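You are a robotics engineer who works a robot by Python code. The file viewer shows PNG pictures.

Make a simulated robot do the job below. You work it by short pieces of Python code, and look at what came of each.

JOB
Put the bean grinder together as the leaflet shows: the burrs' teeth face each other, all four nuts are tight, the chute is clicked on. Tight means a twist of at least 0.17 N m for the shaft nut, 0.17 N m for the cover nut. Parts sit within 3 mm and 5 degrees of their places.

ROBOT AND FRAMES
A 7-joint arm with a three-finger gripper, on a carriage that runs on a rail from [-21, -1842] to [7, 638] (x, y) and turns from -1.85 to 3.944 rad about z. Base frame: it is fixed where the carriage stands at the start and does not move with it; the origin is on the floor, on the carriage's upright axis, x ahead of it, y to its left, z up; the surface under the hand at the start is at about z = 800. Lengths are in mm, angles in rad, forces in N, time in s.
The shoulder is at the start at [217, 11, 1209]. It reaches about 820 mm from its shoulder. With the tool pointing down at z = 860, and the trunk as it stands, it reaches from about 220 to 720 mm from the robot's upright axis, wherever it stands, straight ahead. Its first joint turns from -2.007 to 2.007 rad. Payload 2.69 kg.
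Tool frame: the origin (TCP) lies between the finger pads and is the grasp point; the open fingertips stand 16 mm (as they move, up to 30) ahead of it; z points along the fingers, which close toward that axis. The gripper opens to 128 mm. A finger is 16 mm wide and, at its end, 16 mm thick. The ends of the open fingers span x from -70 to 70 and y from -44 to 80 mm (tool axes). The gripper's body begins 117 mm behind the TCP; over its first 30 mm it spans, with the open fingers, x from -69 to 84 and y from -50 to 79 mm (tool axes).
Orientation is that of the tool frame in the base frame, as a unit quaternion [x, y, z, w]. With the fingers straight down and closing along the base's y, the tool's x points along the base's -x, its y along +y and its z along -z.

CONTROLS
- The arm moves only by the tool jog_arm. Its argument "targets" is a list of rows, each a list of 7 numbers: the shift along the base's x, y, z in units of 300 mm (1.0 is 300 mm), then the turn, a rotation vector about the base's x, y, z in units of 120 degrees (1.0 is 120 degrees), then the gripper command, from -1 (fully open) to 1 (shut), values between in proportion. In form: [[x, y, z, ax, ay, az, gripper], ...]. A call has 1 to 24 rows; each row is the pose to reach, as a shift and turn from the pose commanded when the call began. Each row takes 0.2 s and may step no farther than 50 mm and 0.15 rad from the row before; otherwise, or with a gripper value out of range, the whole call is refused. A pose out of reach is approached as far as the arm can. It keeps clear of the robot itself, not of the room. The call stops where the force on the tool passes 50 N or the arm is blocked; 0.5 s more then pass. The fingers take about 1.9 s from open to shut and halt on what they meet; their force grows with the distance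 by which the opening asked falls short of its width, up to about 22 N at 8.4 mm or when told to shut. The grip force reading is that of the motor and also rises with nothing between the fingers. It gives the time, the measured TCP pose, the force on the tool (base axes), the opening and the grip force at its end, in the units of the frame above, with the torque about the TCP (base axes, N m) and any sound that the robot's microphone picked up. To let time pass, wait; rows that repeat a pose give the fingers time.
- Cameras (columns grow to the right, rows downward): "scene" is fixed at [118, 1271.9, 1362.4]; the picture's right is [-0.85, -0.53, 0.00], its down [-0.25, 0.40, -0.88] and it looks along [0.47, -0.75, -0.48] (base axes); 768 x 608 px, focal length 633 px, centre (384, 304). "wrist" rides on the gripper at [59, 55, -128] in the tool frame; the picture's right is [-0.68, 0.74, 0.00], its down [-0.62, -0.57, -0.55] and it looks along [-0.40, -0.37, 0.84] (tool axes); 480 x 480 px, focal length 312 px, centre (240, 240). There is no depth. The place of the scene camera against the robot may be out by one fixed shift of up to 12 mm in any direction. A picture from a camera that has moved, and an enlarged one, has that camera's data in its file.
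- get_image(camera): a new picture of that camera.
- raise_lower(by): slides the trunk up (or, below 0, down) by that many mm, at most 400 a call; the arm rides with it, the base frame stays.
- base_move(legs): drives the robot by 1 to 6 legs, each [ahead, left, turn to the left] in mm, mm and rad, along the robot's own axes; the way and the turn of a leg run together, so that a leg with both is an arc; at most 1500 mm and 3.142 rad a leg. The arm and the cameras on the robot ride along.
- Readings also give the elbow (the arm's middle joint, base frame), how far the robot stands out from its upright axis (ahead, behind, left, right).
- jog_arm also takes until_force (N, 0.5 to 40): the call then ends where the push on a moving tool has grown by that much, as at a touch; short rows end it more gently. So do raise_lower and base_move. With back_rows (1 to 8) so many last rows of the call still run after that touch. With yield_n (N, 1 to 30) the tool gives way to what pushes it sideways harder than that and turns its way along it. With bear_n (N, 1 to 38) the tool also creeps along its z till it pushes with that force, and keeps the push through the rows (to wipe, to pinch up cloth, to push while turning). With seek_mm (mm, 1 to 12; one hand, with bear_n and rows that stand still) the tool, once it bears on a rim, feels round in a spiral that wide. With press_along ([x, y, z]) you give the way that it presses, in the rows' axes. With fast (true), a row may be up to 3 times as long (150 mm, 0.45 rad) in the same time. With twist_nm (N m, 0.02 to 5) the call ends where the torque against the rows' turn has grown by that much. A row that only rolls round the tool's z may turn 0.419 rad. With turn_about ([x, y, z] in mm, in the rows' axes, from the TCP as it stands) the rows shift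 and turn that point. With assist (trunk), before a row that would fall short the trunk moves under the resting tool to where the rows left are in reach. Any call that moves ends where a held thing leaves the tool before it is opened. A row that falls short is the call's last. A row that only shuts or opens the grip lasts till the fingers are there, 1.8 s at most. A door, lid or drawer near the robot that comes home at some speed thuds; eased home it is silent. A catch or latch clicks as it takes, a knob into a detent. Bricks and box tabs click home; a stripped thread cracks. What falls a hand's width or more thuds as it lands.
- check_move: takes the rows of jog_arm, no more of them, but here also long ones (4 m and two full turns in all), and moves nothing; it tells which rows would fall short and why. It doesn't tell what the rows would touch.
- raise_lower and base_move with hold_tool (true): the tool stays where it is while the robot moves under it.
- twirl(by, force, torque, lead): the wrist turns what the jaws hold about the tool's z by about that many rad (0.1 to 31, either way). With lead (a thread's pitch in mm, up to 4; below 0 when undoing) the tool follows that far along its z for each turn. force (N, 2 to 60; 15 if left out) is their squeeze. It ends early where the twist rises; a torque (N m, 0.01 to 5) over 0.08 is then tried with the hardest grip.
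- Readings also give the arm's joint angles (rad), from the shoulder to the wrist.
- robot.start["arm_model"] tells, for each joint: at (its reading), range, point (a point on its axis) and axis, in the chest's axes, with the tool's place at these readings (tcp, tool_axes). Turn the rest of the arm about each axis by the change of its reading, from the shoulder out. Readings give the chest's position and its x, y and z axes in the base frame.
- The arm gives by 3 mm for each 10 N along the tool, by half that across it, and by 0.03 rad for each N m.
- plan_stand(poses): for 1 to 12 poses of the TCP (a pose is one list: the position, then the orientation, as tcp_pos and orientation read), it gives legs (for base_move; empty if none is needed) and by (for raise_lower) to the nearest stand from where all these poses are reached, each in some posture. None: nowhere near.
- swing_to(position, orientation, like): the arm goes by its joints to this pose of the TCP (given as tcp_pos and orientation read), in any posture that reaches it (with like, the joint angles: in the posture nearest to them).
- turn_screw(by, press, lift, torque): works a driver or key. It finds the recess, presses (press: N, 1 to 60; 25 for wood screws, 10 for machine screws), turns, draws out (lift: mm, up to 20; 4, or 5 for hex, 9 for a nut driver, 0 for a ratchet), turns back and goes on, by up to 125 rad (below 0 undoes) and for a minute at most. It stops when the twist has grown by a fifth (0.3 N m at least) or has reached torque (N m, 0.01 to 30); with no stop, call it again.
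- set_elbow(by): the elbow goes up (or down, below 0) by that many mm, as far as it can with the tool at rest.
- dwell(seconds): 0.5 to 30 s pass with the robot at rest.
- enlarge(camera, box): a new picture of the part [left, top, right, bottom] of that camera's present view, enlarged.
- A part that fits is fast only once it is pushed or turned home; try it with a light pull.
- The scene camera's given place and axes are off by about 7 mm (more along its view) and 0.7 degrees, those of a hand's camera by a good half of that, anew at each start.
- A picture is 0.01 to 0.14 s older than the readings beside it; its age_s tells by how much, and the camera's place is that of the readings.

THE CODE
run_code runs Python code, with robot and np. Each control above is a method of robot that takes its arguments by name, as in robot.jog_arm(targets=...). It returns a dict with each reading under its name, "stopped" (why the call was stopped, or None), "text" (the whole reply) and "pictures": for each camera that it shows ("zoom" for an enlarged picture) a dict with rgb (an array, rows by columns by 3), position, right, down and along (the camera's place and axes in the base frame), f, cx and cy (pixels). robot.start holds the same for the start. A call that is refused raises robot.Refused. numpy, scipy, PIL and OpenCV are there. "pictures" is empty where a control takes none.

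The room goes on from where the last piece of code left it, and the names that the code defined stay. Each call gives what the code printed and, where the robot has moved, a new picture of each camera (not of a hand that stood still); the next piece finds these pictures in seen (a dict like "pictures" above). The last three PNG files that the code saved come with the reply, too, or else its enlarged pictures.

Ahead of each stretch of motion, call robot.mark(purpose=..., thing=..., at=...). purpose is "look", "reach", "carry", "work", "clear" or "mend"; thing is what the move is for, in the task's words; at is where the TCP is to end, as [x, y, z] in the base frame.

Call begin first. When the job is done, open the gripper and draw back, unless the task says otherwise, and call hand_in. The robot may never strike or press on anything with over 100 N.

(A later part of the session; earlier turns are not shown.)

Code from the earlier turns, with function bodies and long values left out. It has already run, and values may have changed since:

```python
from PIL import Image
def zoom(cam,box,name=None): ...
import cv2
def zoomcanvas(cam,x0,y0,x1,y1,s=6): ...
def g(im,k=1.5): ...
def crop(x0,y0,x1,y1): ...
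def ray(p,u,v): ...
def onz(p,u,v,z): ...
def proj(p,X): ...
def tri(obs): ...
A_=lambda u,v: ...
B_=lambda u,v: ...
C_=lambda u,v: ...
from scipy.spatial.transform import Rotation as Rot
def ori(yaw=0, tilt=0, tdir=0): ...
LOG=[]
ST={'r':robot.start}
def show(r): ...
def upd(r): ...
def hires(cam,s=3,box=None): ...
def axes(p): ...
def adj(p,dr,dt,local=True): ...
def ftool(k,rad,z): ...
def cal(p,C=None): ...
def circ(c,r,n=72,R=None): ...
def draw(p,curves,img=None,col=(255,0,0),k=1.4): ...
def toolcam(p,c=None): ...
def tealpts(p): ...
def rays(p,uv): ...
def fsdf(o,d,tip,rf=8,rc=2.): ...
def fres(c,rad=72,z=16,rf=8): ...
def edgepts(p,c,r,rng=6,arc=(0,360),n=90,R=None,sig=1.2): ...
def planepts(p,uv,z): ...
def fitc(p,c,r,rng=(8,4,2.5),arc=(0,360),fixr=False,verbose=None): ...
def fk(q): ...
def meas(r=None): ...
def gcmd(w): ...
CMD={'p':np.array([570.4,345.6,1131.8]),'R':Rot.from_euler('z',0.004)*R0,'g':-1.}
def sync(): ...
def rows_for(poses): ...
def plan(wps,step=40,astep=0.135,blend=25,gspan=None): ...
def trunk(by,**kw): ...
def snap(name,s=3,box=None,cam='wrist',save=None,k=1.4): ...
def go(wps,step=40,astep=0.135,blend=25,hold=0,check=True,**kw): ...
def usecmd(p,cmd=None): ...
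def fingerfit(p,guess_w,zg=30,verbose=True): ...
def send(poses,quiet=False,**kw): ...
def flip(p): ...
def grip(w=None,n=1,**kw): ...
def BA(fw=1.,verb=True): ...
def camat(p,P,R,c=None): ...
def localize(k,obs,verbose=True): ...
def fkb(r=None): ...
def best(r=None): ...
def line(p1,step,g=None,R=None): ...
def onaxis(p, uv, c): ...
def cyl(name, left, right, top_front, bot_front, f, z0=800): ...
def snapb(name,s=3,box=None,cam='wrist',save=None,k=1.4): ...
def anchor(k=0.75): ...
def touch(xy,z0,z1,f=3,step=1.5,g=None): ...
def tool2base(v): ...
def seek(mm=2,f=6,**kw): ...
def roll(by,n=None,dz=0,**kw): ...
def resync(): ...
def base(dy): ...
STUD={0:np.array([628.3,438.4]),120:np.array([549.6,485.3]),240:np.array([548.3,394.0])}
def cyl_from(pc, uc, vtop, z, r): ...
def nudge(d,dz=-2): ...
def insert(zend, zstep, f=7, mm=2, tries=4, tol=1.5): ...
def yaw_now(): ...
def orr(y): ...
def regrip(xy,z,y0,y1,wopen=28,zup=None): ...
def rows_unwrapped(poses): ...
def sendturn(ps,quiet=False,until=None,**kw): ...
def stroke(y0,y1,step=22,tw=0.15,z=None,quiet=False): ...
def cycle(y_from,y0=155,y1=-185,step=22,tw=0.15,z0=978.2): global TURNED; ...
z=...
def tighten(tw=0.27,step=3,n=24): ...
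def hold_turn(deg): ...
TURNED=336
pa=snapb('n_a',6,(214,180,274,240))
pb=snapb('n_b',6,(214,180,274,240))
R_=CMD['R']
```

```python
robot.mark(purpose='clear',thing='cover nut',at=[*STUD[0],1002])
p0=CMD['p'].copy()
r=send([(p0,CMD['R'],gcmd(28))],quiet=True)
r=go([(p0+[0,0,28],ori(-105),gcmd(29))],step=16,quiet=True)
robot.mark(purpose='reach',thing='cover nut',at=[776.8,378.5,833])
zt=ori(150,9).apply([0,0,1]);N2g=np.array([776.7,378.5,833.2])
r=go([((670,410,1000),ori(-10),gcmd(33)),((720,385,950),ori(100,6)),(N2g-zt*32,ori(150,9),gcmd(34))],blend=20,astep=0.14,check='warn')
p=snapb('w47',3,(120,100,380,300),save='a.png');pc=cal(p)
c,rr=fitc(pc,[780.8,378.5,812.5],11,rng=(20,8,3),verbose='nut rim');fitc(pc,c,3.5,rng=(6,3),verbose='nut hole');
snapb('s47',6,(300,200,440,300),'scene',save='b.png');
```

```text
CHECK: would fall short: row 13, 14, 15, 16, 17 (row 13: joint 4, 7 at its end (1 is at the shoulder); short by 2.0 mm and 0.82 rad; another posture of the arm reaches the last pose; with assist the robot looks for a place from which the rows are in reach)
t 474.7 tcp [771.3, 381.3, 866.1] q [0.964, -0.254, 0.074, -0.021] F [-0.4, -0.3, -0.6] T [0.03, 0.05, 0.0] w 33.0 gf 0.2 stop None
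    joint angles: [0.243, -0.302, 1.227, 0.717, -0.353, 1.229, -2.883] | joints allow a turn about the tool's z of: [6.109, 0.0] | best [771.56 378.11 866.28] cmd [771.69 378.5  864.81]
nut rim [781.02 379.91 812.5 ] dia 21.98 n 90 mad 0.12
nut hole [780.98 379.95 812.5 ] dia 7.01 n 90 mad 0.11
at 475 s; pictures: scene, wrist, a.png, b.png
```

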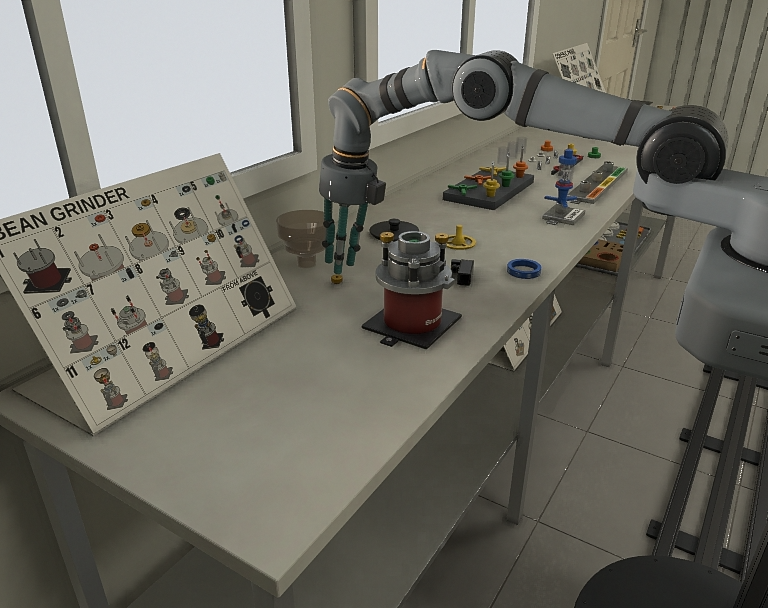

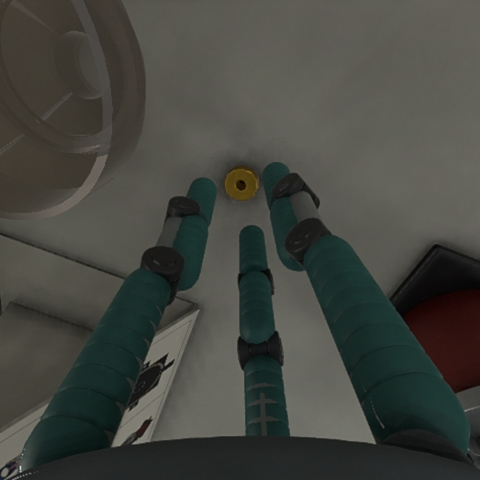

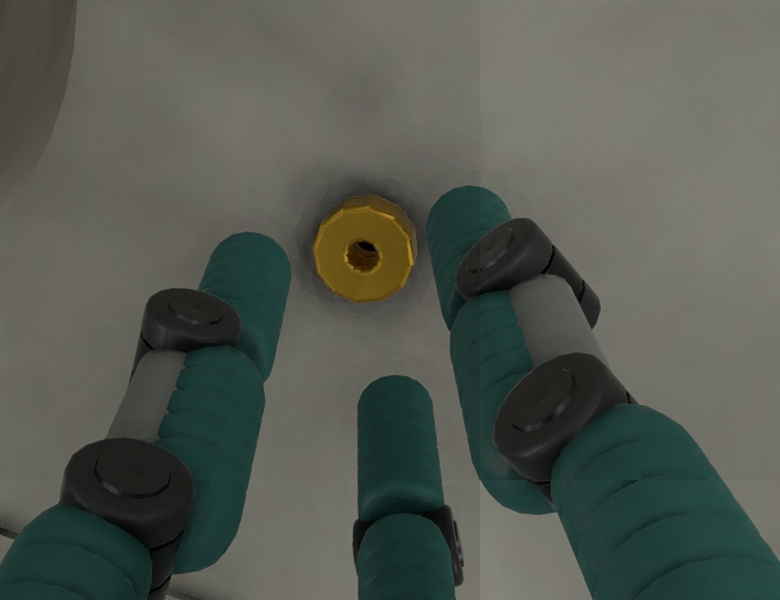

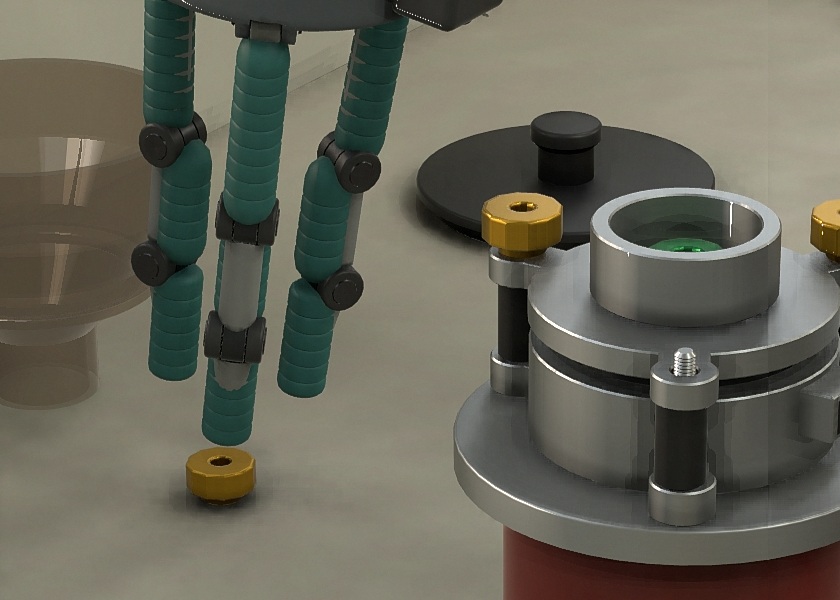

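```python
snapb('hop1',3,(0,0,160,320))
CMD['p']+=[0,-0.2,0.8]
r=go([((777.0,379.7,832.8),None,gcmd(32))],step=12)
r=grip()
robot.mark(purpose='carry',thing='cover nut',at=[735,380,834])
r=go([((772,380,845),)],step=8)
p=snapb('w48',6,(204,160,284,240));q=snapb('s48',6,(315,250,365,300),'scene')
Image.fromarray(np.hstack([cv2.resize(g(p['rgb']),(720,720),interpolation=cv2.INTER_CUBIC),cv2.resize(g(q['rgb']),(720,720),interpolation=cv2.INTER_CUBIC)])).save('a.png')
```

```text
t 475.8 tcp [775.8, 382.5, 831.8] q [0.963, -0.257, 0.073, -0.02] F [-0.1, 0.3, 1.0] T [0.01, 0.02, -0.03] w 33.0 gf 0.0 stop None
    joint angles: [0.206, -0.26, 1.325, 0.642, -0.34, 1.201, -2.88] | joints allow a turn about the tool's z of: [6.109, 0.0] | best [776.23 380.67 832.56] cmd [777.  379.7 832.8]
t 476.5 tcp [776.2, 381.6, 831.6] q [0.963, -0.257, 0.074, -0.019] F [-1.0, -0.4, 0.2] T [-0.07, 0.01, 0.02] w 22.7 gf 21.9 stop None
    mean force: [-0.62, -0.01, 0.76] | joint angles: [0.204, -0.255, 1.328, 0.637, -0.342, 1.203, -2.882] | joints allow a turn about the tool's z of: [6.109, 0.0] | best [776.72 379.44 832.18] cmd [777.  379.7 832.8]
t 477.6 tcp [771.7, 382.4, 844.6] q [0.964, -0.256, 0.074, -0.019] F [-0.9, 0.9, 0.4] T [0.02, 0.0, -0.02] w 20.2 gf 0.9 stop None
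    joint angles: [0.239, -0.302, 1.269, 0.716, -0.337, 1.18, -2.862] | joints allow a turn about the tool's z of: [6.109, 0.0] | best [771.68 380.02 844.82] cmd [772. 380. 845.]
at 478 s; pictures: scene, wrist, a.png
```

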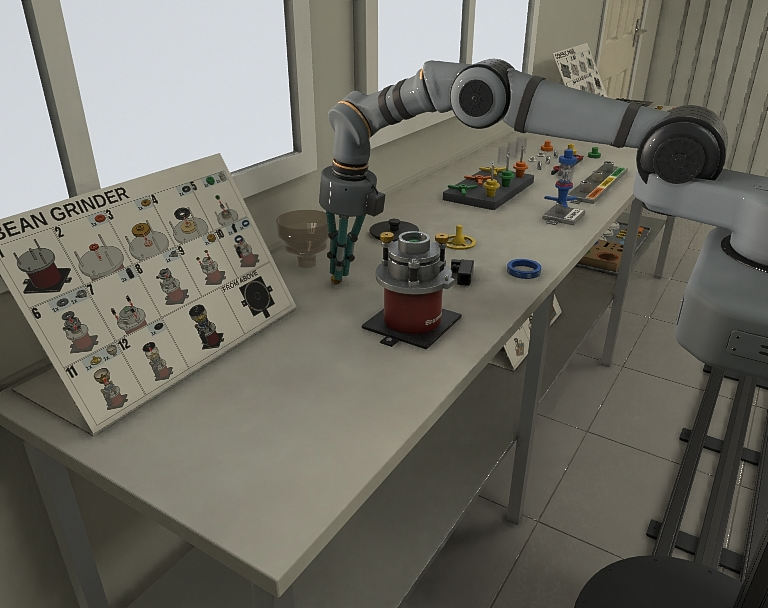

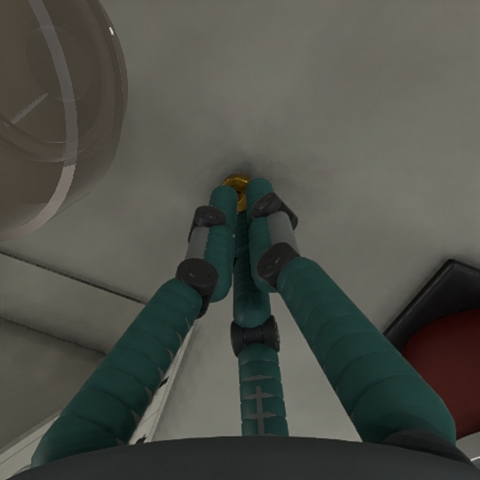

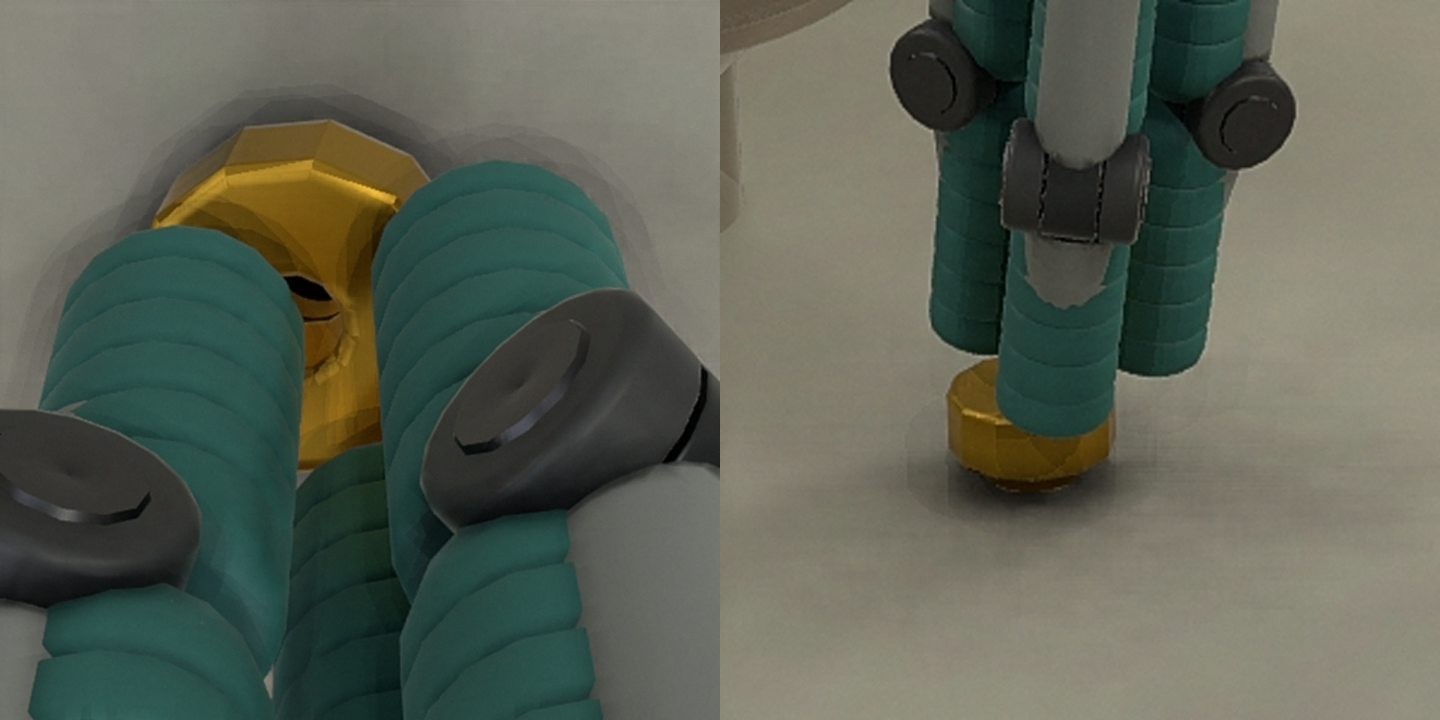

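```python
robot.mark(purpose='mend',thing='cover nut',at=[733,380,831])
r=send([(CMD['p']+[1,0,2],CMD['R'],gcmd(33))]*1+[(CMD['p']+[1,0,2],CMD['R'],gcmd(33))]*2,quiet=True)
r=go([((777.3,379.7,833.3),)],step=8)
r=send([(CMD['p'],CMD['R'],gcmd(25.5))]*2,quiet=True);show(r)
ps=[]
for s_ in np.linspace(0,1,9)[1:]:
    t=9*(1-s_);tr=np.radians(t);xn=781-48*s_
    ps.append((np.array([xn-23.5*np.sin(tr),379.7,801.4+29.4*np.cos(tr)+19*np.sin(tr)]),ori(150,t),gcmd(25.5)))
r=send(ps,until_force=8)
p=snapb('w49',6,(204,160,284,240));q=snapb('s49',6,(330,250,380,300),'scene')
Image.fromarray(np.hstack([cv2.resize(g(p['rgb']),(720,720),interpolation=cv2.INTER_CUBIC),cv2.resize(g(q['rgb']),(720,720),interpolation=cv2.INTER_CUBIC)])).save('a.png')
```

```text
t 479.4 tcp [777.2, 380.9, 833.7] q [0.963, -0.257, 0.073, -0.02] F [-0.2, -0.3, -1.0] T [0.01, 0.0, 0.01] w 33.5 gf 0.0 stop None
    joint angles: [0.201, -0.25, 1.325, 0.635, -0.344, 1.21, -2.887] | joints allow a turn about the tool's z of: [6.109, 0.0] | best [777.35 378.74 834.19] cmd [777.3 379.7 833.3]
t 480.2 tcp [777.1, 381.1, 833.8] q [0.963, -0.257, 0.073, -0.02] F [-0.4, 0.7, 0.3] T [0.01, -0.01, -0.01] w 25.4 gf 0.2 stop None
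t 482.3 tcp [732.2, 383.1, 827.8] q [0.967, -0.256, 0.001, -0.001] F [1.4, -0.7, 1.3] T [-0.05, -0.05, 0.04] w 25.3 gf 0.1 stop None
    joint angles: [0.188, -0.236, 1.302, 0.693, -0.38, 1.351, -2.943] | joints allow a turn about the tool's z of: [6.109, 0.0] | best [732.59 380.75 829.02] cmd [733.  379.7 830.8]
at 482 s; pictures: scene, wrist, a.png
```

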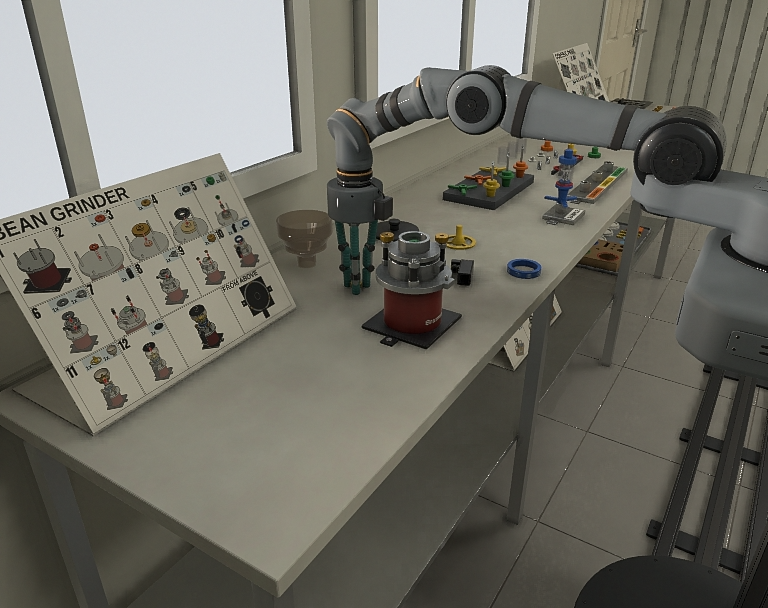

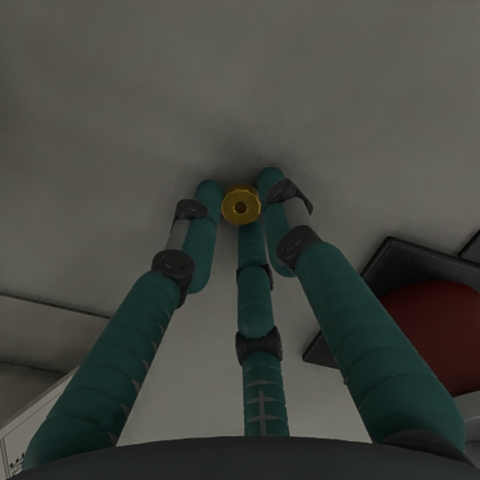

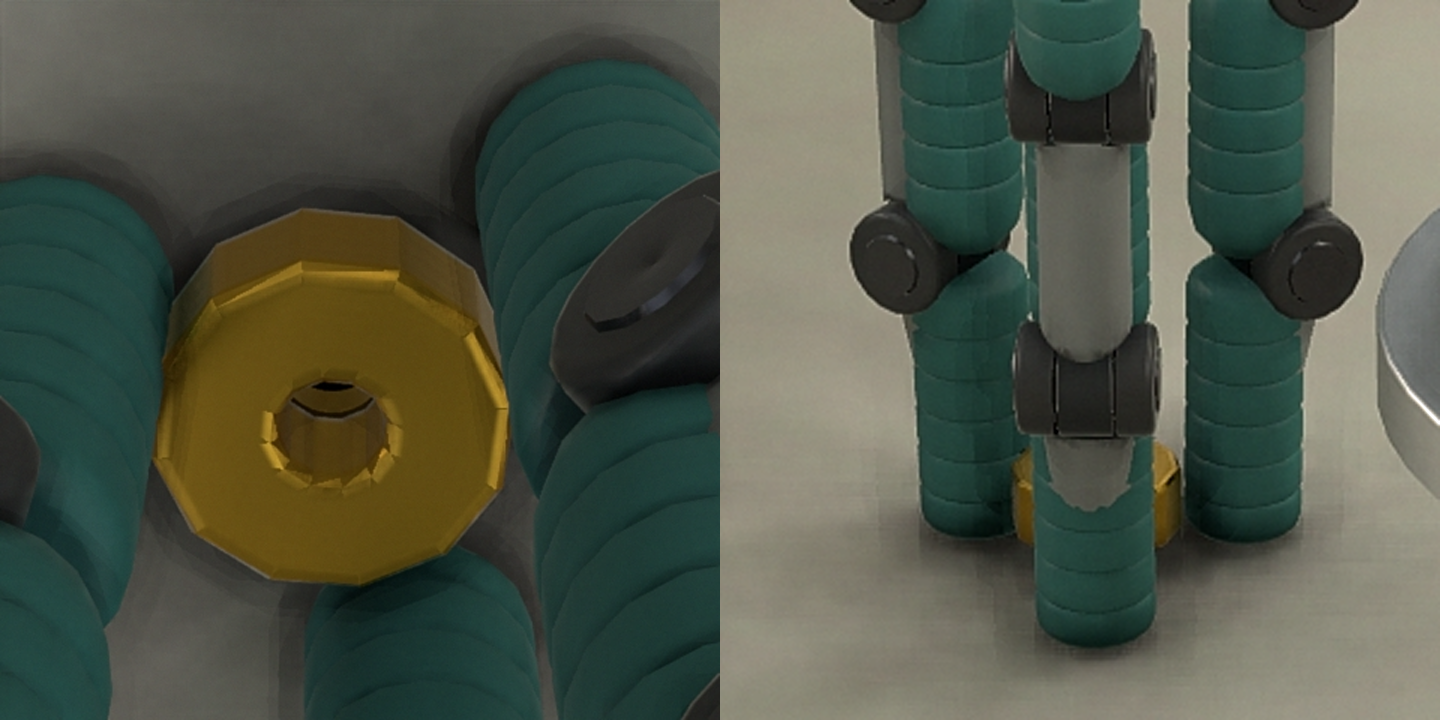

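```python
robot.mark(purpose='carry',thing='cover nut',at=[*STUD[120],979])
r=send([(CMD['p']+[0.5,-0.3,2.5],CMD['R'],gcmd(25.5))]+[(CMD['p']+[0.5,-0.3,2.5],CMD['R'],1.)]*2);NZ=best()[2]-800
CMD['p'][2]=best()[2]
r=go([((725,380,880),),((690,440,950),),((650,500,1010),ori(158)),((*STUD[120],1010),ori(160)),((*STUD[120],996),)],step=35,blend=25,quiet=True)
r=go([((*STUD[120],985),)],step=6)
p=snapb('w50',6,(164,110,324,270),save='a.png',k=1.5);snapb('s50',6,(360,205,460,285),'scene',save='b.png');
```

```text
t 483.4 tcp [731.8, 381.5, 830.8] q [0.967, -0.256, 0.0, -0.001] F [0.1, 0.5, 0.0] T [0.02, 0.0, -0.02] w 21.7 gf 21.6 stop None
    mean force: [-0.1, 0.23, 0.13] | joint angles: [0.185, -0.23, 1.299, 0.689, -0.384, 1.361, -2.948] | joints allow a turn about the tool's z of: [6.109, 0.0] | best [732.49 379.23 831.69] cmd [733.5 379.4 833.3]
t 487.0 tcp [547.9, 487.5, 986.2] q [0.985, -0.173, -0.002, 0.0] F [0.3, 0.4, -1.4] T [0.01, -0.02, -0.01] w 21.7 gf 21.7 stop None
    joint angles: [0.41, -0.86, 0.492, 1.67, -0.311, 1.154, -2.646] | joints allow a turn about the tool's z of: [5.76, -0.349] | best [548.92 484.95 986.22] cmd [549.6 485.3 985. ]
at 487 s; pictures: scene, wrist, a.png, b.png
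```

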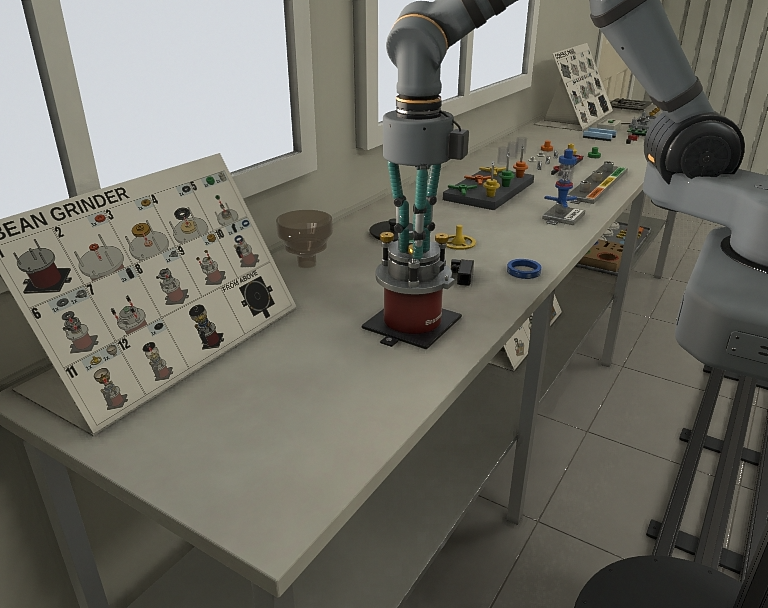

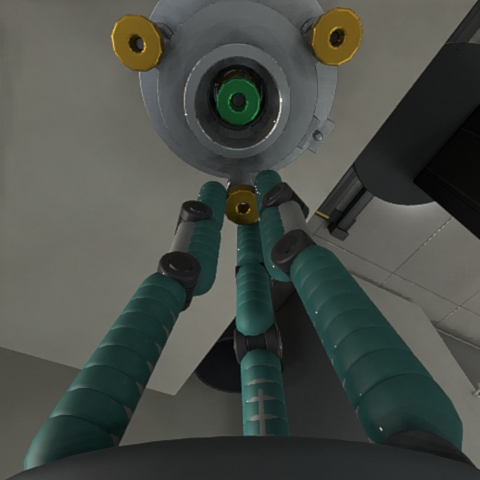

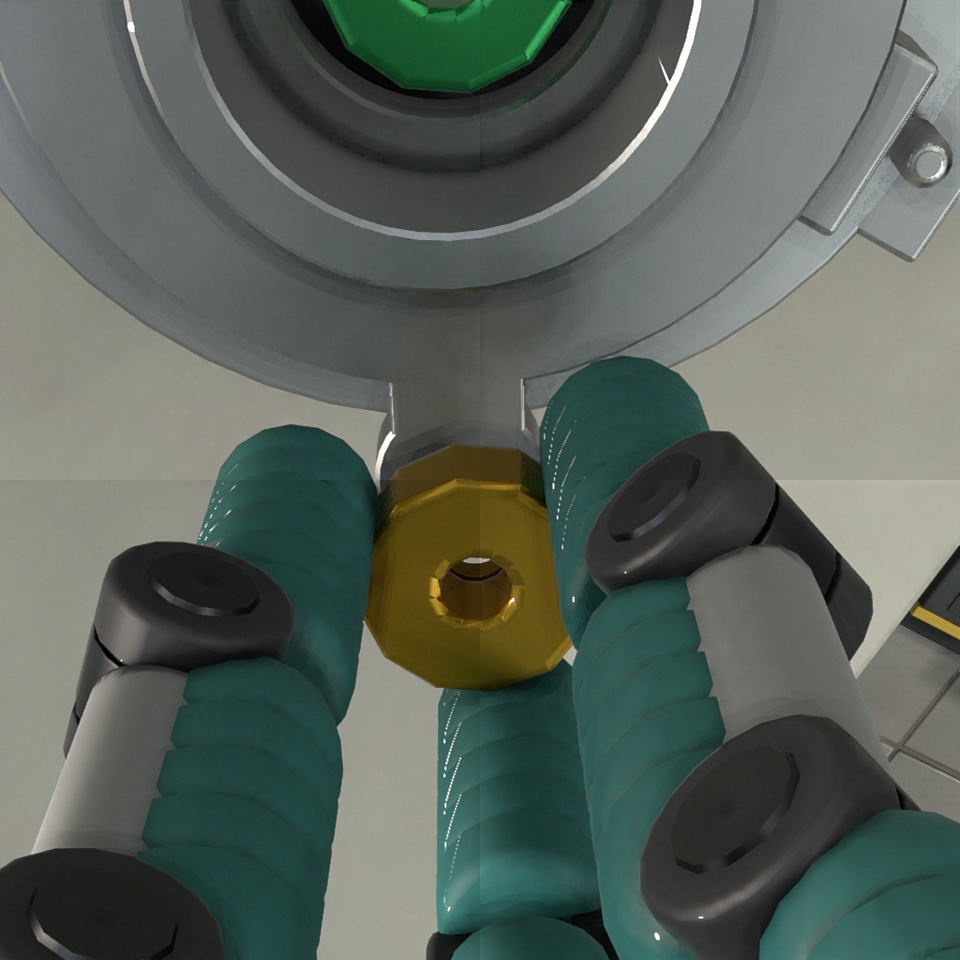

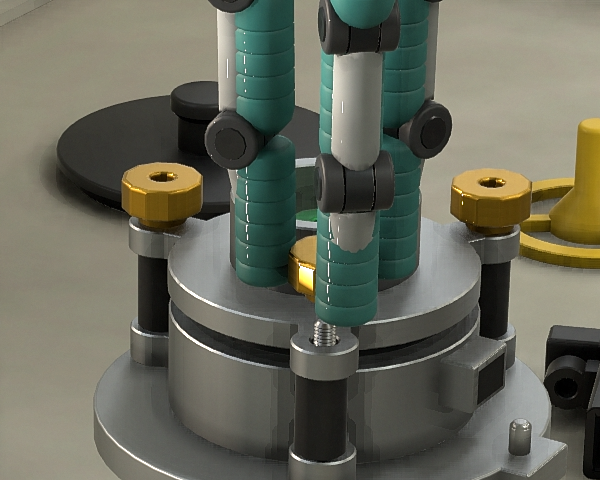

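```python
zb=best()[2];nb,_=fitc(toolcam(p),[0,0,NZ-12.5],3.5,rng=(10,6,3),verbose='bore')
pf=snapb('w50f',4,(100,0,380,140),save='a.png');pc=toolcam(pf)
def at(uv,z): return planepts(pc,np.array([[(uv[0]-100)*4,uv[1]*4]],float),zb-z)[0]
a,_=fitc(pc,at((136.5,44),954.3),11,rng=(12,6,3),verbose='n0');b,_=fitc(pc,at((337,37),954.3),11,rng=(12,6,3),verbose='n240');c,_=fitc(pc,at((238,102),952.5),11,rng=(12,6,3),verbose='green')
d=b-a;n=np.array([-d[1],d[0],0])/np.linalg.norm(d);m=(a+b)/2
if n@(c-m)<0:n=-n
print(np.linalg.norm(d),'by pair',m+n*np.linalg.norm(d)*np.sqrt(3)/2,'by centre',c+n*52.9)
st=((m+n*np.linalg.norm(d)*np.sqrt(3)/2)+(c+n*52.9))/2
print(tool2base(st-nb),STUD[120]-best()[:2]-tool2base(nb)[:2])
```

```text
bore [ 0.46  0.   19.19] dia 6.70 n 83 mad 0.06
n0 [91.28 15.89 31.92] dia 22.07 n 82 mad 0.12
n240 [31.48 85.37 31.92] dia 22.16 n 80 mad 0.11
green [41.21 33.25 33.72] dia 21.95 n 81 mad 0.09
91.66852615464293 by pair [ 1.21 -1.16 31.92] by centre [ 1.11 -1.26 33.72]
[1.07 0.9  0.  ] [0.25 0.51]
at 487 s; pictures: a.png
```

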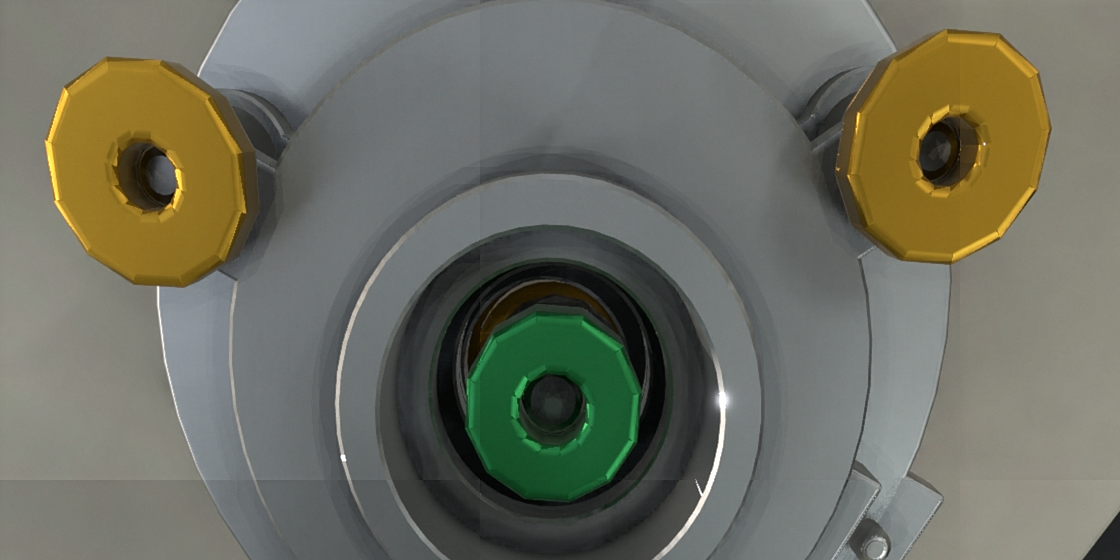

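```python
nudge([0.9,0.9],-4)
r=touch(CMD['p'][:2],CMD['p'][2]-1,971,f=4,step=1)
Z0=best()[2];XY=CMD['p'][:2].copy();zb=Z0
pf=snapb('w51f',4,(100,0,380,240),save='a.png');pc=toolcam(pf)
nb,_=fitc(pc,[0,0,NZ-12.5],3.5,rng=(8,5,3),verbose='bore')
c2,_=fitc(pc,[c[0]-0.7,c[1]+1.2,zb-952.5],11,rng=(12,6,3),verbose='green');print('offset',tool2base(c2+n*52.9-nb),Z0-NZ)
```

```text
nudge wanted [0.9 0.9] got [ 0.54  0.54 -4.61]
t 489.3 tcp [549.2, 487.2, 978.1] q [0.985, -0.173, -0.002, 0.001] F [0.2, -0.2, -0.1] T [0.02, -0.03, -0.01] w 21.7 gf 22.4 stop stopped in row 7: the force on the tool changed by as much as was asked; the commanded pose now lies on the row's line, as far along as the tool got
    joint angles: [0.41, -0.862, 0.511, 1.676, -0.302, 1.126, -2.635] | joints allow a turn about the tool's z of: [5.76, -0.349] | best [549.96 485.45 977.95] cmd [550.5  485.7  977.95]
bore [ 0.59  0.08 19.19] dia 6.72 n 89 mad 0.07
green [40.32 34.32 25.45] dia 21.92 n 80 mad 0.11
offset [-0.25  0.38  0.  ] 946.2585422055639
at 489 s; pictures: scene, wrist, a.png
```

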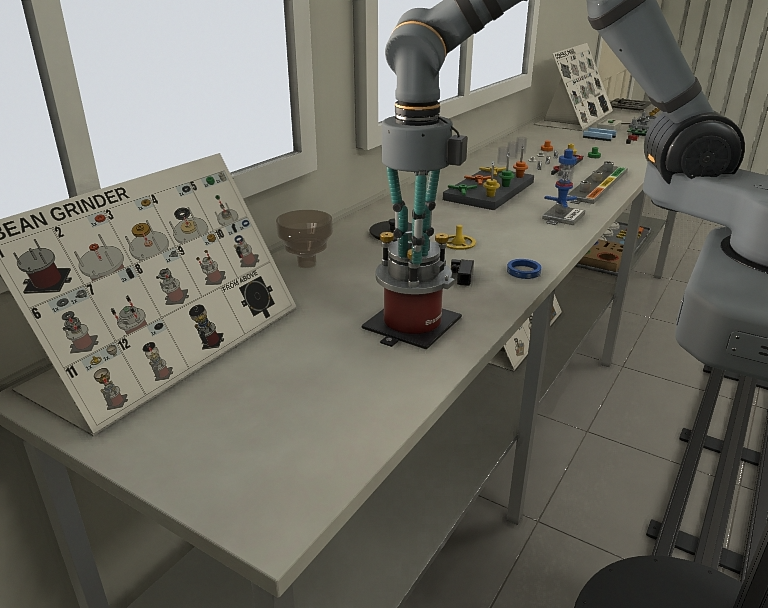

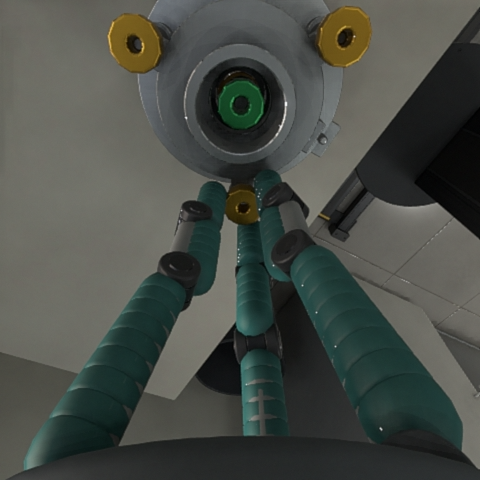

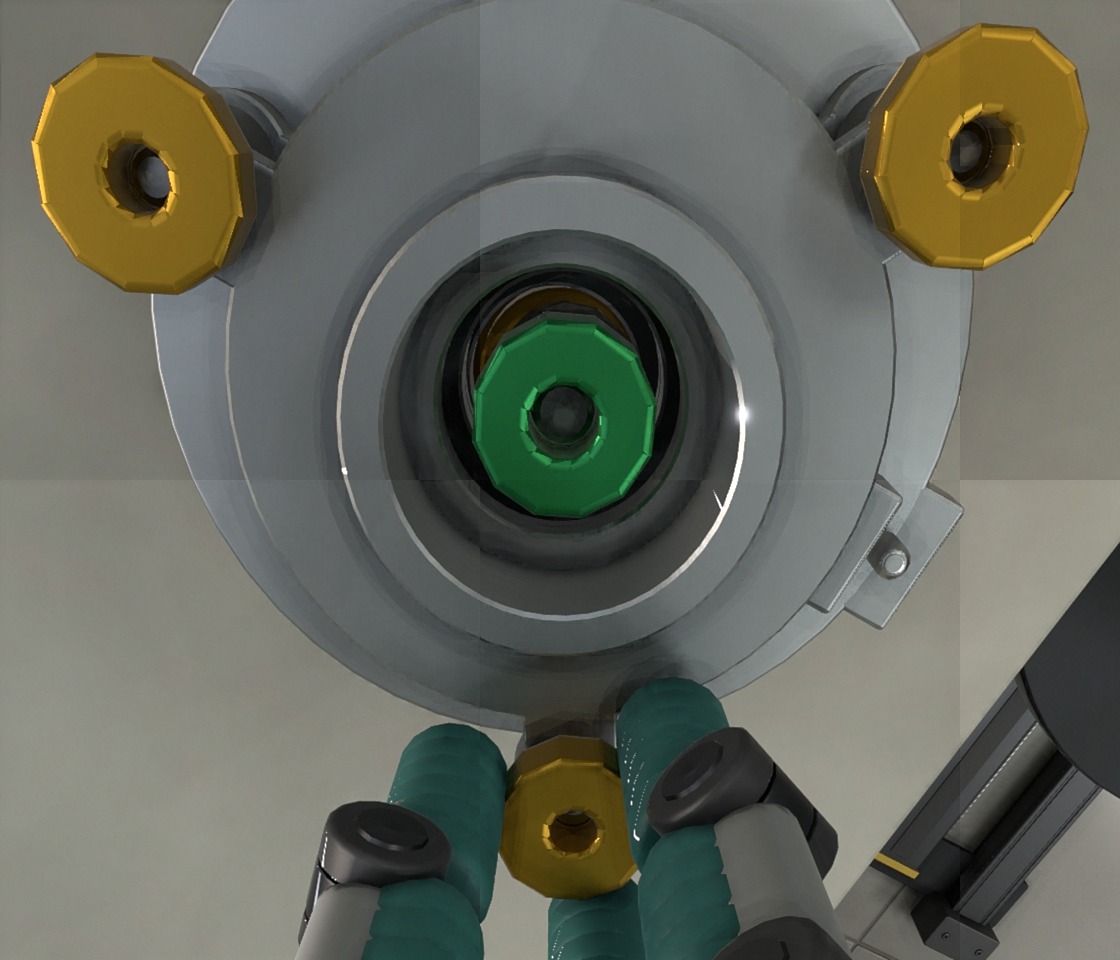

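```python
import inspect
print(CMD, XY, TURNED, best(), yaw_now())
print(ST['r']['text'])
```

```text
{'p': array([550.5 , 485.7 , 977.95]), 'R': Rotation.from_matrix(array([[ 0.94, -0.34,  0.  ],
                            [-0.34, -0.94,  0.  ],
                            [-0.  ,  0.  , -1.  ]])), 'g': np.float64(1.0)} [550.5 485.7] 1344 [549.96 485.45 977.95] -199.92275920069864
clock: 489.3
tcp_pos: [549.2, 487.2, 978.1]
orientation: [0.985, -0.173, -0.002, 0.001]
wrist_force: [0.2, -0.2, -0.1]
wrist_torque: [0.02, -0.03, -0.01]
grip_width: 21.7
grip_force: 22.4
joint angles: [0.41, -0.862, 0.511, 1.676, -0.302, 1.126, -2.635]
elbow: [363.7, 393.2, 1359.7]
joints allow a turn about the tool's z of: [5.76, -0.349]
trunk travel left (down, up): [-747.0, 243.0]
robot x, y, heading: [7.3, 376.2, 0.013]
stands out: [611.0, 218.0, 475.0, 2430.0]
chest position: [5.2, 375.6, 1130.5]
chest axes: [[0.9999, 0.0152, 0.0], [-0.0152, 0.9999, 0.0001], [0.0, -0.0001, 1.0]]
stopped in row 7: the force on the tool changed by as much as was asked; the commanded pose now lies on the row's line, as far along as the tool got
at 489 s; pictures: none, as the robot has not moved
```

```python
robot.mark(purpose='work',thing='cover nut',at=[550.5,485.7,977])
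n=13; ys=160+(-124-160)*np.arange(1,n+1)/n
r=send([(np.array([*XY,CMD['p'][2]]),ori(y),1.) for y in ys],bear_n=3,twist_nm=0.15)
print(best(),yaw_now(),r['wrist_force'],r['wrist_torque'],r['grip_width'])
```

```text
t 491.8 tcp [550.3, 488.3, 976.3] q [0.259, 0.966, -0.003, 0.002] F [1.1, -1.2, 0.3] T [-0.04, -0.02, 0.01] w 21.7 gf 22.3 stop stopped in row 11: the torque grew by the amount asked; the commanded pose is now the measured one
    joint angles: [0.148, -0.52, 0.429, 1.824, -0.288, 1.038, 0.639] | joints allow a turn about the tool's z of: [2.443, -3.665] | best [551.07 485.71 976.81] cmd [551.07 485.71 976.81]
[551.07 485.71 976.81] -30.01856582191482 [1.1, -1.2, 0.3] [-0.04, -0.02, 0.01] 21.7
at 492 s; pictures: scene, wrist
```

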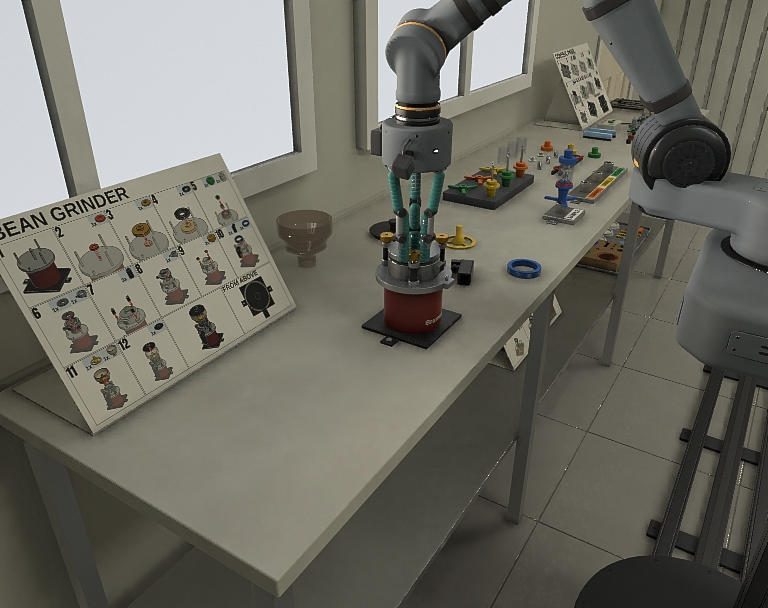

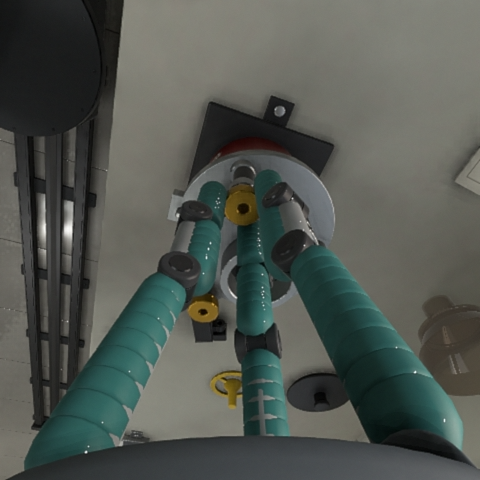

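```python
snapb('n3a',4,(190,160,310,320),'wrist',True)
z=robot.enlarge(camera='scene',box=[365,215,465,305])
from PIL import Image
Image.fromarray(z['pictures']['zoom']['rgb']).save('sc.png')
print(z['text'])
```

```text
Traceback (most recent call last):
  File "code117", line 1, in <module>
    snapb('n3a',4,(190,160,310,320),'wrist',True)
    ~~~~~^^^^^^^^^^^^^^^^^^^^^^^^^^^^^^^^^^^^^^^^
  File "code32", line 7, in snapb
    p=snap(name,s,box,cam,save,k);R=Rot.concatenate([meas()[1],fkb()[1]]).mean();return usecmd(p,(best(),R))
  File "code14", line 66, in snap
    if save:Image.fromarray(g(p['rgb'],k)).save(save)
            ~~~~~~~~~~~~~~~~~~~~~~~~~~~~~~~~~~~^^^^^^
ValueError: unknown file extension:
at 492 s; pictures: 962_zoom.png, 963_zoom.png
```

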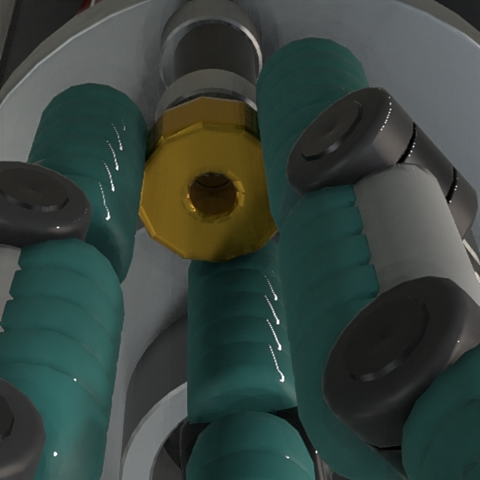

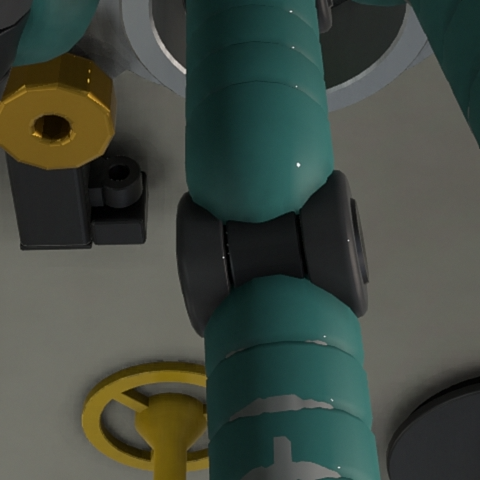

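```python
z=robot.enlarge(camera='scene',box=[365,215,465,305])
Image.fromarray(z['pictures']['zoom']['rgb']).save('sc.png')
print(type(LOG),len(LOG))
for r_ in LOG[-75:]:
    try: print(r_['clock'],r_['tcp_pos'],r_['wrist_force'],r_['wrist_torque'],r_['grip_width'],(r_['stopped'] or '')[:50])
    except Exception as e: print(r_)
```

```text
<class 'list'> 192
325.9 [652.8, 813.1, 841.1] [-0.8, 0.5, 0.5] [0.01, -0.03, 0.0] 51.2 
329.4 [574.5, 440.3, 1005.2] [-0.1, -0.3, -1.6] [-0.01, -0.01, 0.0] 51.2 
330.2 [574.4, 441.1, 993.5] [0.0, 0.0, -1.9] [-0.04, -0.02, 0.02] 51.2 
330.8 [574.5, 441.4, 990.4] [0.8, 0.5, -1.4] [0.01, 0.05, -0.01] 51.2 
332.6 [574.8, 443.1, 978.8] [0.1, -2.8, 0.5] [-0.23, 0.03, -0.03] 51.2 stopped in row 7: the force on the tool changed by
346.6 [574.6, 439.0, 974.8] [-2.0, -0.9, -0.4] [-0.01, -0.06, 0.15] 51.2 stopped in row 2: it sank and bears again, or is h
347.4 [576.0, 441.2, 973.1] [-0.2, -0.6, 0.7] [-0.02, 0.01, 0.0] 60.6 
348.3 [575.8, 440.0, 1012.8] [0.0, -0.7, -0.8] [-0.02, 0.02, 0.01] 60.6 
349.9 [576.2, 304.2, 1013.2] [0.5, -0.4, -0.3] [-0.03, 0.01, 0.02] 60.6 
355.5 [517.6, 282.5, 882.2] [-0.1, 0.4, 0.6] [0.02, 0.01, 0.02] 34.4 
356.2 [519.1, 282.5, 860.7] [0.0, -0.1, 0.0] [0.05, 0.01, -0.01] 34.4 
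357.2 [520.9, 279.1, 831.8] [1.2, -0.2, 0.0] [0.01, -0.03, -0.01] 32.7 
357.9 [521.0, 279.1, 831.7] [-0.6, -0.8, -0.6] [0.01, 0.01, 0.01] 22.3 
360.1 [548.6, 400.3, 996.5] [-0.4, -0.1, -0.3] [0.0, -0.01, 0.03] 22.3 
361.0 [547.6, 398.6, 985.8] [0.0, 0.6, 0.0] [-0.05, 0.02, 0.02] 22.3 
361.7 [547.6, 397.7, 983.0] [-0.3, -0.1, -1.1] [0.0, -0.03, 0.01] 22.3 
363.7 [547.0, 396.5, 977.9] [-0.3, -3.8, -0.4] [-0.04, 0.01, 0.01] 22.3 stopped in row 8: the force on the tool changed by
367.4 [547.3, 396.3, 977.2] [-2.0, -5.0, 2.5] [-0.05, -0.04, 0.02] 22.3 
372.5 [548.5, 399.2, 976.5] [-0.4, -0.2, 0.1] [0.0, -0.05, 0.01] 29.2 
373.1 [549.1, 395.9, 977.0] [-1.4, -1.0, 0.1] [-0.05, 0.04, 0.0] 22.2 
376.8 [547.4, 396.3, 976.8] [-1.4, 1.5, 0.3] [-0.03, -0.04, 0.02] 22.2 
381.7 [547.9, 396.4, 977.5] [-0.3, 0.3, 0.5] [0.03, 0.0, 0.01] 29.5 
382.4 [547.7, 394.3, 976.4] [0.5, -0.6, 0.9] [-0.01, 0.02, 0.02] 22.0 
386.1 [548.6, 395.7, 977.0] [-0.3, 1.0, -0.4] [0.01, -0.01, 0.01] 22.0 
390.9 [548.4, 396.2, 977.4] [0.7, 0.3, 0.3] [0.04, -0.02, -0.03] 29.3 
391.7 [548.0, 395.8, 976.0] [-1.6, -0.4, -0.4] [0.02, 0.02, 0.01] 22.4 
395.3 [547.4, 395.7, 974.4] [-2.4, 1.7, 1.7] [-0.06, -0.06, 0.02] 21.8 
400.6 [547.3, 395.8, 973.5] [0.2, -0.3, 0.3] [0.01, -0.01, 0.0] 29.5 
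401.4 [547.8, 396.1, 973.1] [0.8, 0.6, -1.1] [0.03, -0.05, 0.02] 22.0 
403.8 [547.9, 395.4, 973.1] [0.4, -1.3, -0.4] [0.02, -0.01, -0.08] 22.0 stopped in row 10: the torque grew by the amount a
404.7 [547.8, 395.6, 973.1] [1.1, -1.0, 0.4] [-0.01, 0.0, -0.11] 22.0 stopped in row 3: the torque grew by the amount as
405.3 [547.9, 395.6, 973.1] [-1.9, 1.2, -0.3] [0.03, -0.01, 0.23] 22.0 
406.3 [548.2, 394.9, 972.9] [-0.2, 0.6, 0.5] [0.03, 0.0, 0.02] 25.0 
407.4 [547.8, 393.7, 1002.6] [-0.2, 0.7, -1.0] [0.02, -0.02, 0.01] 25.0 
412.4 [676.3, 292.4, 864.5] [1.5, 0.0, 0.0] [-0.01, -0.03, -0.02] 33.6 
413.6 [674.9, 293.2, 832.5] [0.2, 0.0, -0.2] [-0.02, 0.0, 0.03] 32.4 
414.4 [674.9, 293.2, 832.4] [0.5, 0.5, 1.1] [-0.04, -0.04, 0.02] 21.5 
416.9 [627.7, 440.9, 996.1] [-0.3, 0.0, -0.1] [0.01, -0.01, 0.0] 21.5 
417.9 [625.7, 441.0, 984.1] [-0.3, -0.1, -1.1] [0.02, -0.02, 0.01] 21.5 
418.5 [627.8, 440.5, 982.8] [-0.5, 0.0, -0.1] [-0.03, -0.02, 0.01] 21.5 
420.3 [627.4, 440.8, 977.7] [-1.6, 2.7, -0.1] [0.03, -0.03, 0.0] 21.5 stopped in row 7: the force on the tool changed by
424.0 [628.6, 440.5, 977.2] [-1.7, 2.7, 3.5] [0.0, 0.03, 0.03] 21.5 
429.0 [628.0, 440.3, 975.5] [-0.2, 1.2, 0.3] [-0.03, 0.0, 0.02] 30.1 
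429.8 [628.3, 441.3, 974.9] [1.4, 1.9, 0.1] [0.04, -0.01, 0.02] 21.7 
433.6 [628.4, 440.5, 974.5] [1.1, 4.0, -0.3] [0.03, 0.02, 0.02] 21.7 
439.1 [628.2, 440.3, 975.4] [0.2, 0.7, -0.2] [-0.01, 0.01, 0.0] 29.8 
439.9 [628.3, 439.8, 975.0] [-1.3, 1.5, -0.7] [0.0, 0.04, 0.01] 21.6 
443.5 [627.9, 439.9, 974.1] [-2.8, 2.5, -0.4] [-0.01, -0.05, 0.03] 21.6 
448.1 [625.7, 439.4, 975.3] [0.2, -0.2, 0.2] [0.01, 0.04, 0.01] 29.9 
449.3 [628.2, 440.3, 974.7] [4.4, 1.7, 0.6] [0.07, -0.04, -0.05] 21.9 
452.9 [628.3, 441.6, 973.5] [0.8, 4.0, -0.1] [-0.05, 0.01, 0.01] 22.0 
456.5 [627.2, 439.0, 972.4] [-0.4, -0.3, -0.4] [0.0, 0.0, 0.0] 30.1 
457.3 [627.7, 441.3, 972.5] [-1.3, 1.2, 0.4] [0.02, -0.03, -0.01] 22.0 
461.8 [629.1, 441.5, 973.1] [-0.1, 0.5, -0.1] [0.02, 0.0, -0.1] 21.4 stopped in row 16: the torque grew by the amount a
462.4 [629.1, 441.5, 973.1] [1.1, 0.4, -0.3] [-0.01, -0.01, 0.23] 22.0 
463.1 [629.1, 441.5, 973.1] [0.4, 0.4, 0.3] [-0.02, 0.01, 0.21] 22.0 
464.2 [629.2, 441.5, 973.1] [1.1, 0.0, 2.9] [-0.04, -0.02, 0.21] 21.6 
465.5 [629.5, 441.0, 973.0] [0.7, -0.4, -0.1] [-0.01, -0.03, 0.29] 21.6 
466.1 [629.3, 441.0, 973.0] [0.0, 0.0, -0.1] [0.04, 0.0, 0.0] 27.7 
467.1 [626.8, 440.8, 1001.9] [0.1, 0.7, -0.2] [-0.01, 0.0, 0.04] 27.7 
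472.3 [711.3, 390.2, 957.4] [-0.6, -0.1, 0.0] [0.02, -0.01, 0.01] 33.0 
474.7 [771.3, 381.3, 866.1] [-0.4, -0.3, -0.6] [0.03, 0.05, 0.0] 33.0 
475.8 [775.8, 382.5, 831.8] [-0.1, 0.3, 1.0] [0.01, 0.02, -0.03] 33.0 
476.5 [776.2, 381.6, 831.6] [-1.0, -0.4, 0.2] [-0.07, 0.01, 0.02] 22.7 
477.6 [771.7, 382.4, 844.6] [-0.9, 0.9, 0.4] [0.02, 0.0, -0.02] 20.2 
478.5 [770.3, 382.0, 845.6] [0.4, 0.2, -0.7] [0.01, 0.01, 0.0] 33.5 
479.4 [777.2, 380.9, 833.7] [-0.2, -0.3, -1.0] [0.01, 0.0, 0.01] 33.5 
480.2 [777.1, 381.1, 833.8] [-0.4, 0.7, 0.3] [0.01, -0.01, -0.01] 25.4 
482.3 [732.2, 383.1, 827.8] [1.4, -0.7, 1.3] [-0.05, -0.05, 0.04] 25.3 
483.4 [731.8, 381.5, 830.8] [0.1, 0.5, 0.0] [0.02, 0.0, -0.02] 21.7 
486.1 [546.5, 484.4, 996.3] [-0.2, 0.7, -1.2] [0.01, 0.02, -0.02] 21.7 
487.0 [547.9, 487.5, 986.2] [0.3, 0.4, -1.4] [0.01, -0.02, -0.01] 21.7 
487.5 [548.2, 487.8, 981.7] [-0.4, 0.4, -0.6] [0.01, 0.02, 0.02] 21.7 
489.3 [549.2, 487.2, 978.1] [0.2, -0.2, -0.1] [0.02, -0.03, -0.01] 21.7 stopped in row 7: the force on the tool changed by
491.8 [550.3, 488.3, 976.3] [1.1, -1.2, 0.3] [-0.04, -0.02, 0.01] 21.7 stopped in row 11: the torque grew by the amount a
at 492 s; pictures: sc.png
```

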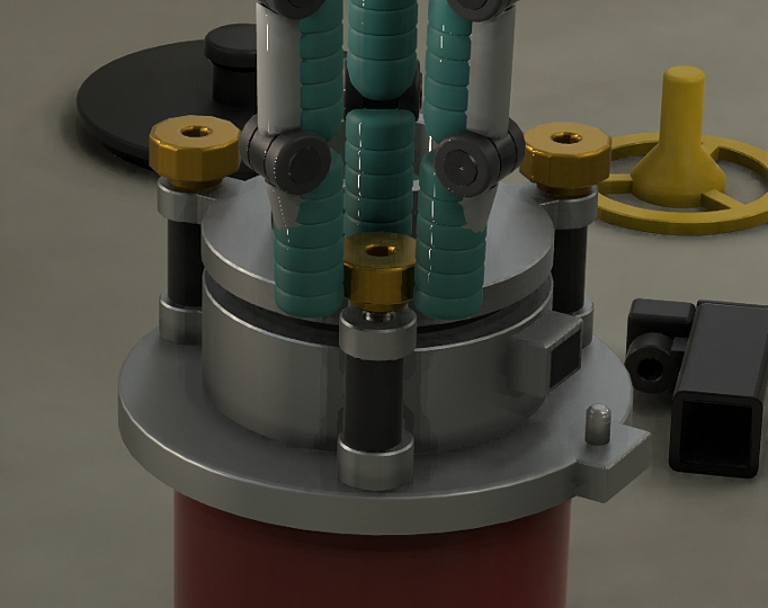

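```python
XY=np.array([549.9,486.0])
CMD['p']=np.array([*XY,976.8]);CMD['R']=ori(-30)
r=stroke(-30,-124,20,0.15)
print(best(),yaw_now())
Image.fromarray(robot.enlarge(camera='scene',box=[385,235,445,285])['pictures']['zoom']['rgb']).save('sc.png')
```

```text
t 493.2 tcp [550.1, 487.9, 976.0] q [0.884, 0.467, -0.004, -0.001] F [-0.9, -1.6, -0.3] T [-0.02, -0.08, -0.02] w 21.7 gf 21.6 stop None
    joint angles: [-0.049, -0.234, 0.403, 1.871, -0.274, 1.023, 2.192] | joints allow a turn about the tool's z of: [0.873, -5.236] | best [550.87 485.42 976.56] cmd [549.9  486.   976.54]
[550.87 485.42 976.56] -124.30772434133378
at 493 s; pictures: scene, wrist, sc.png
```

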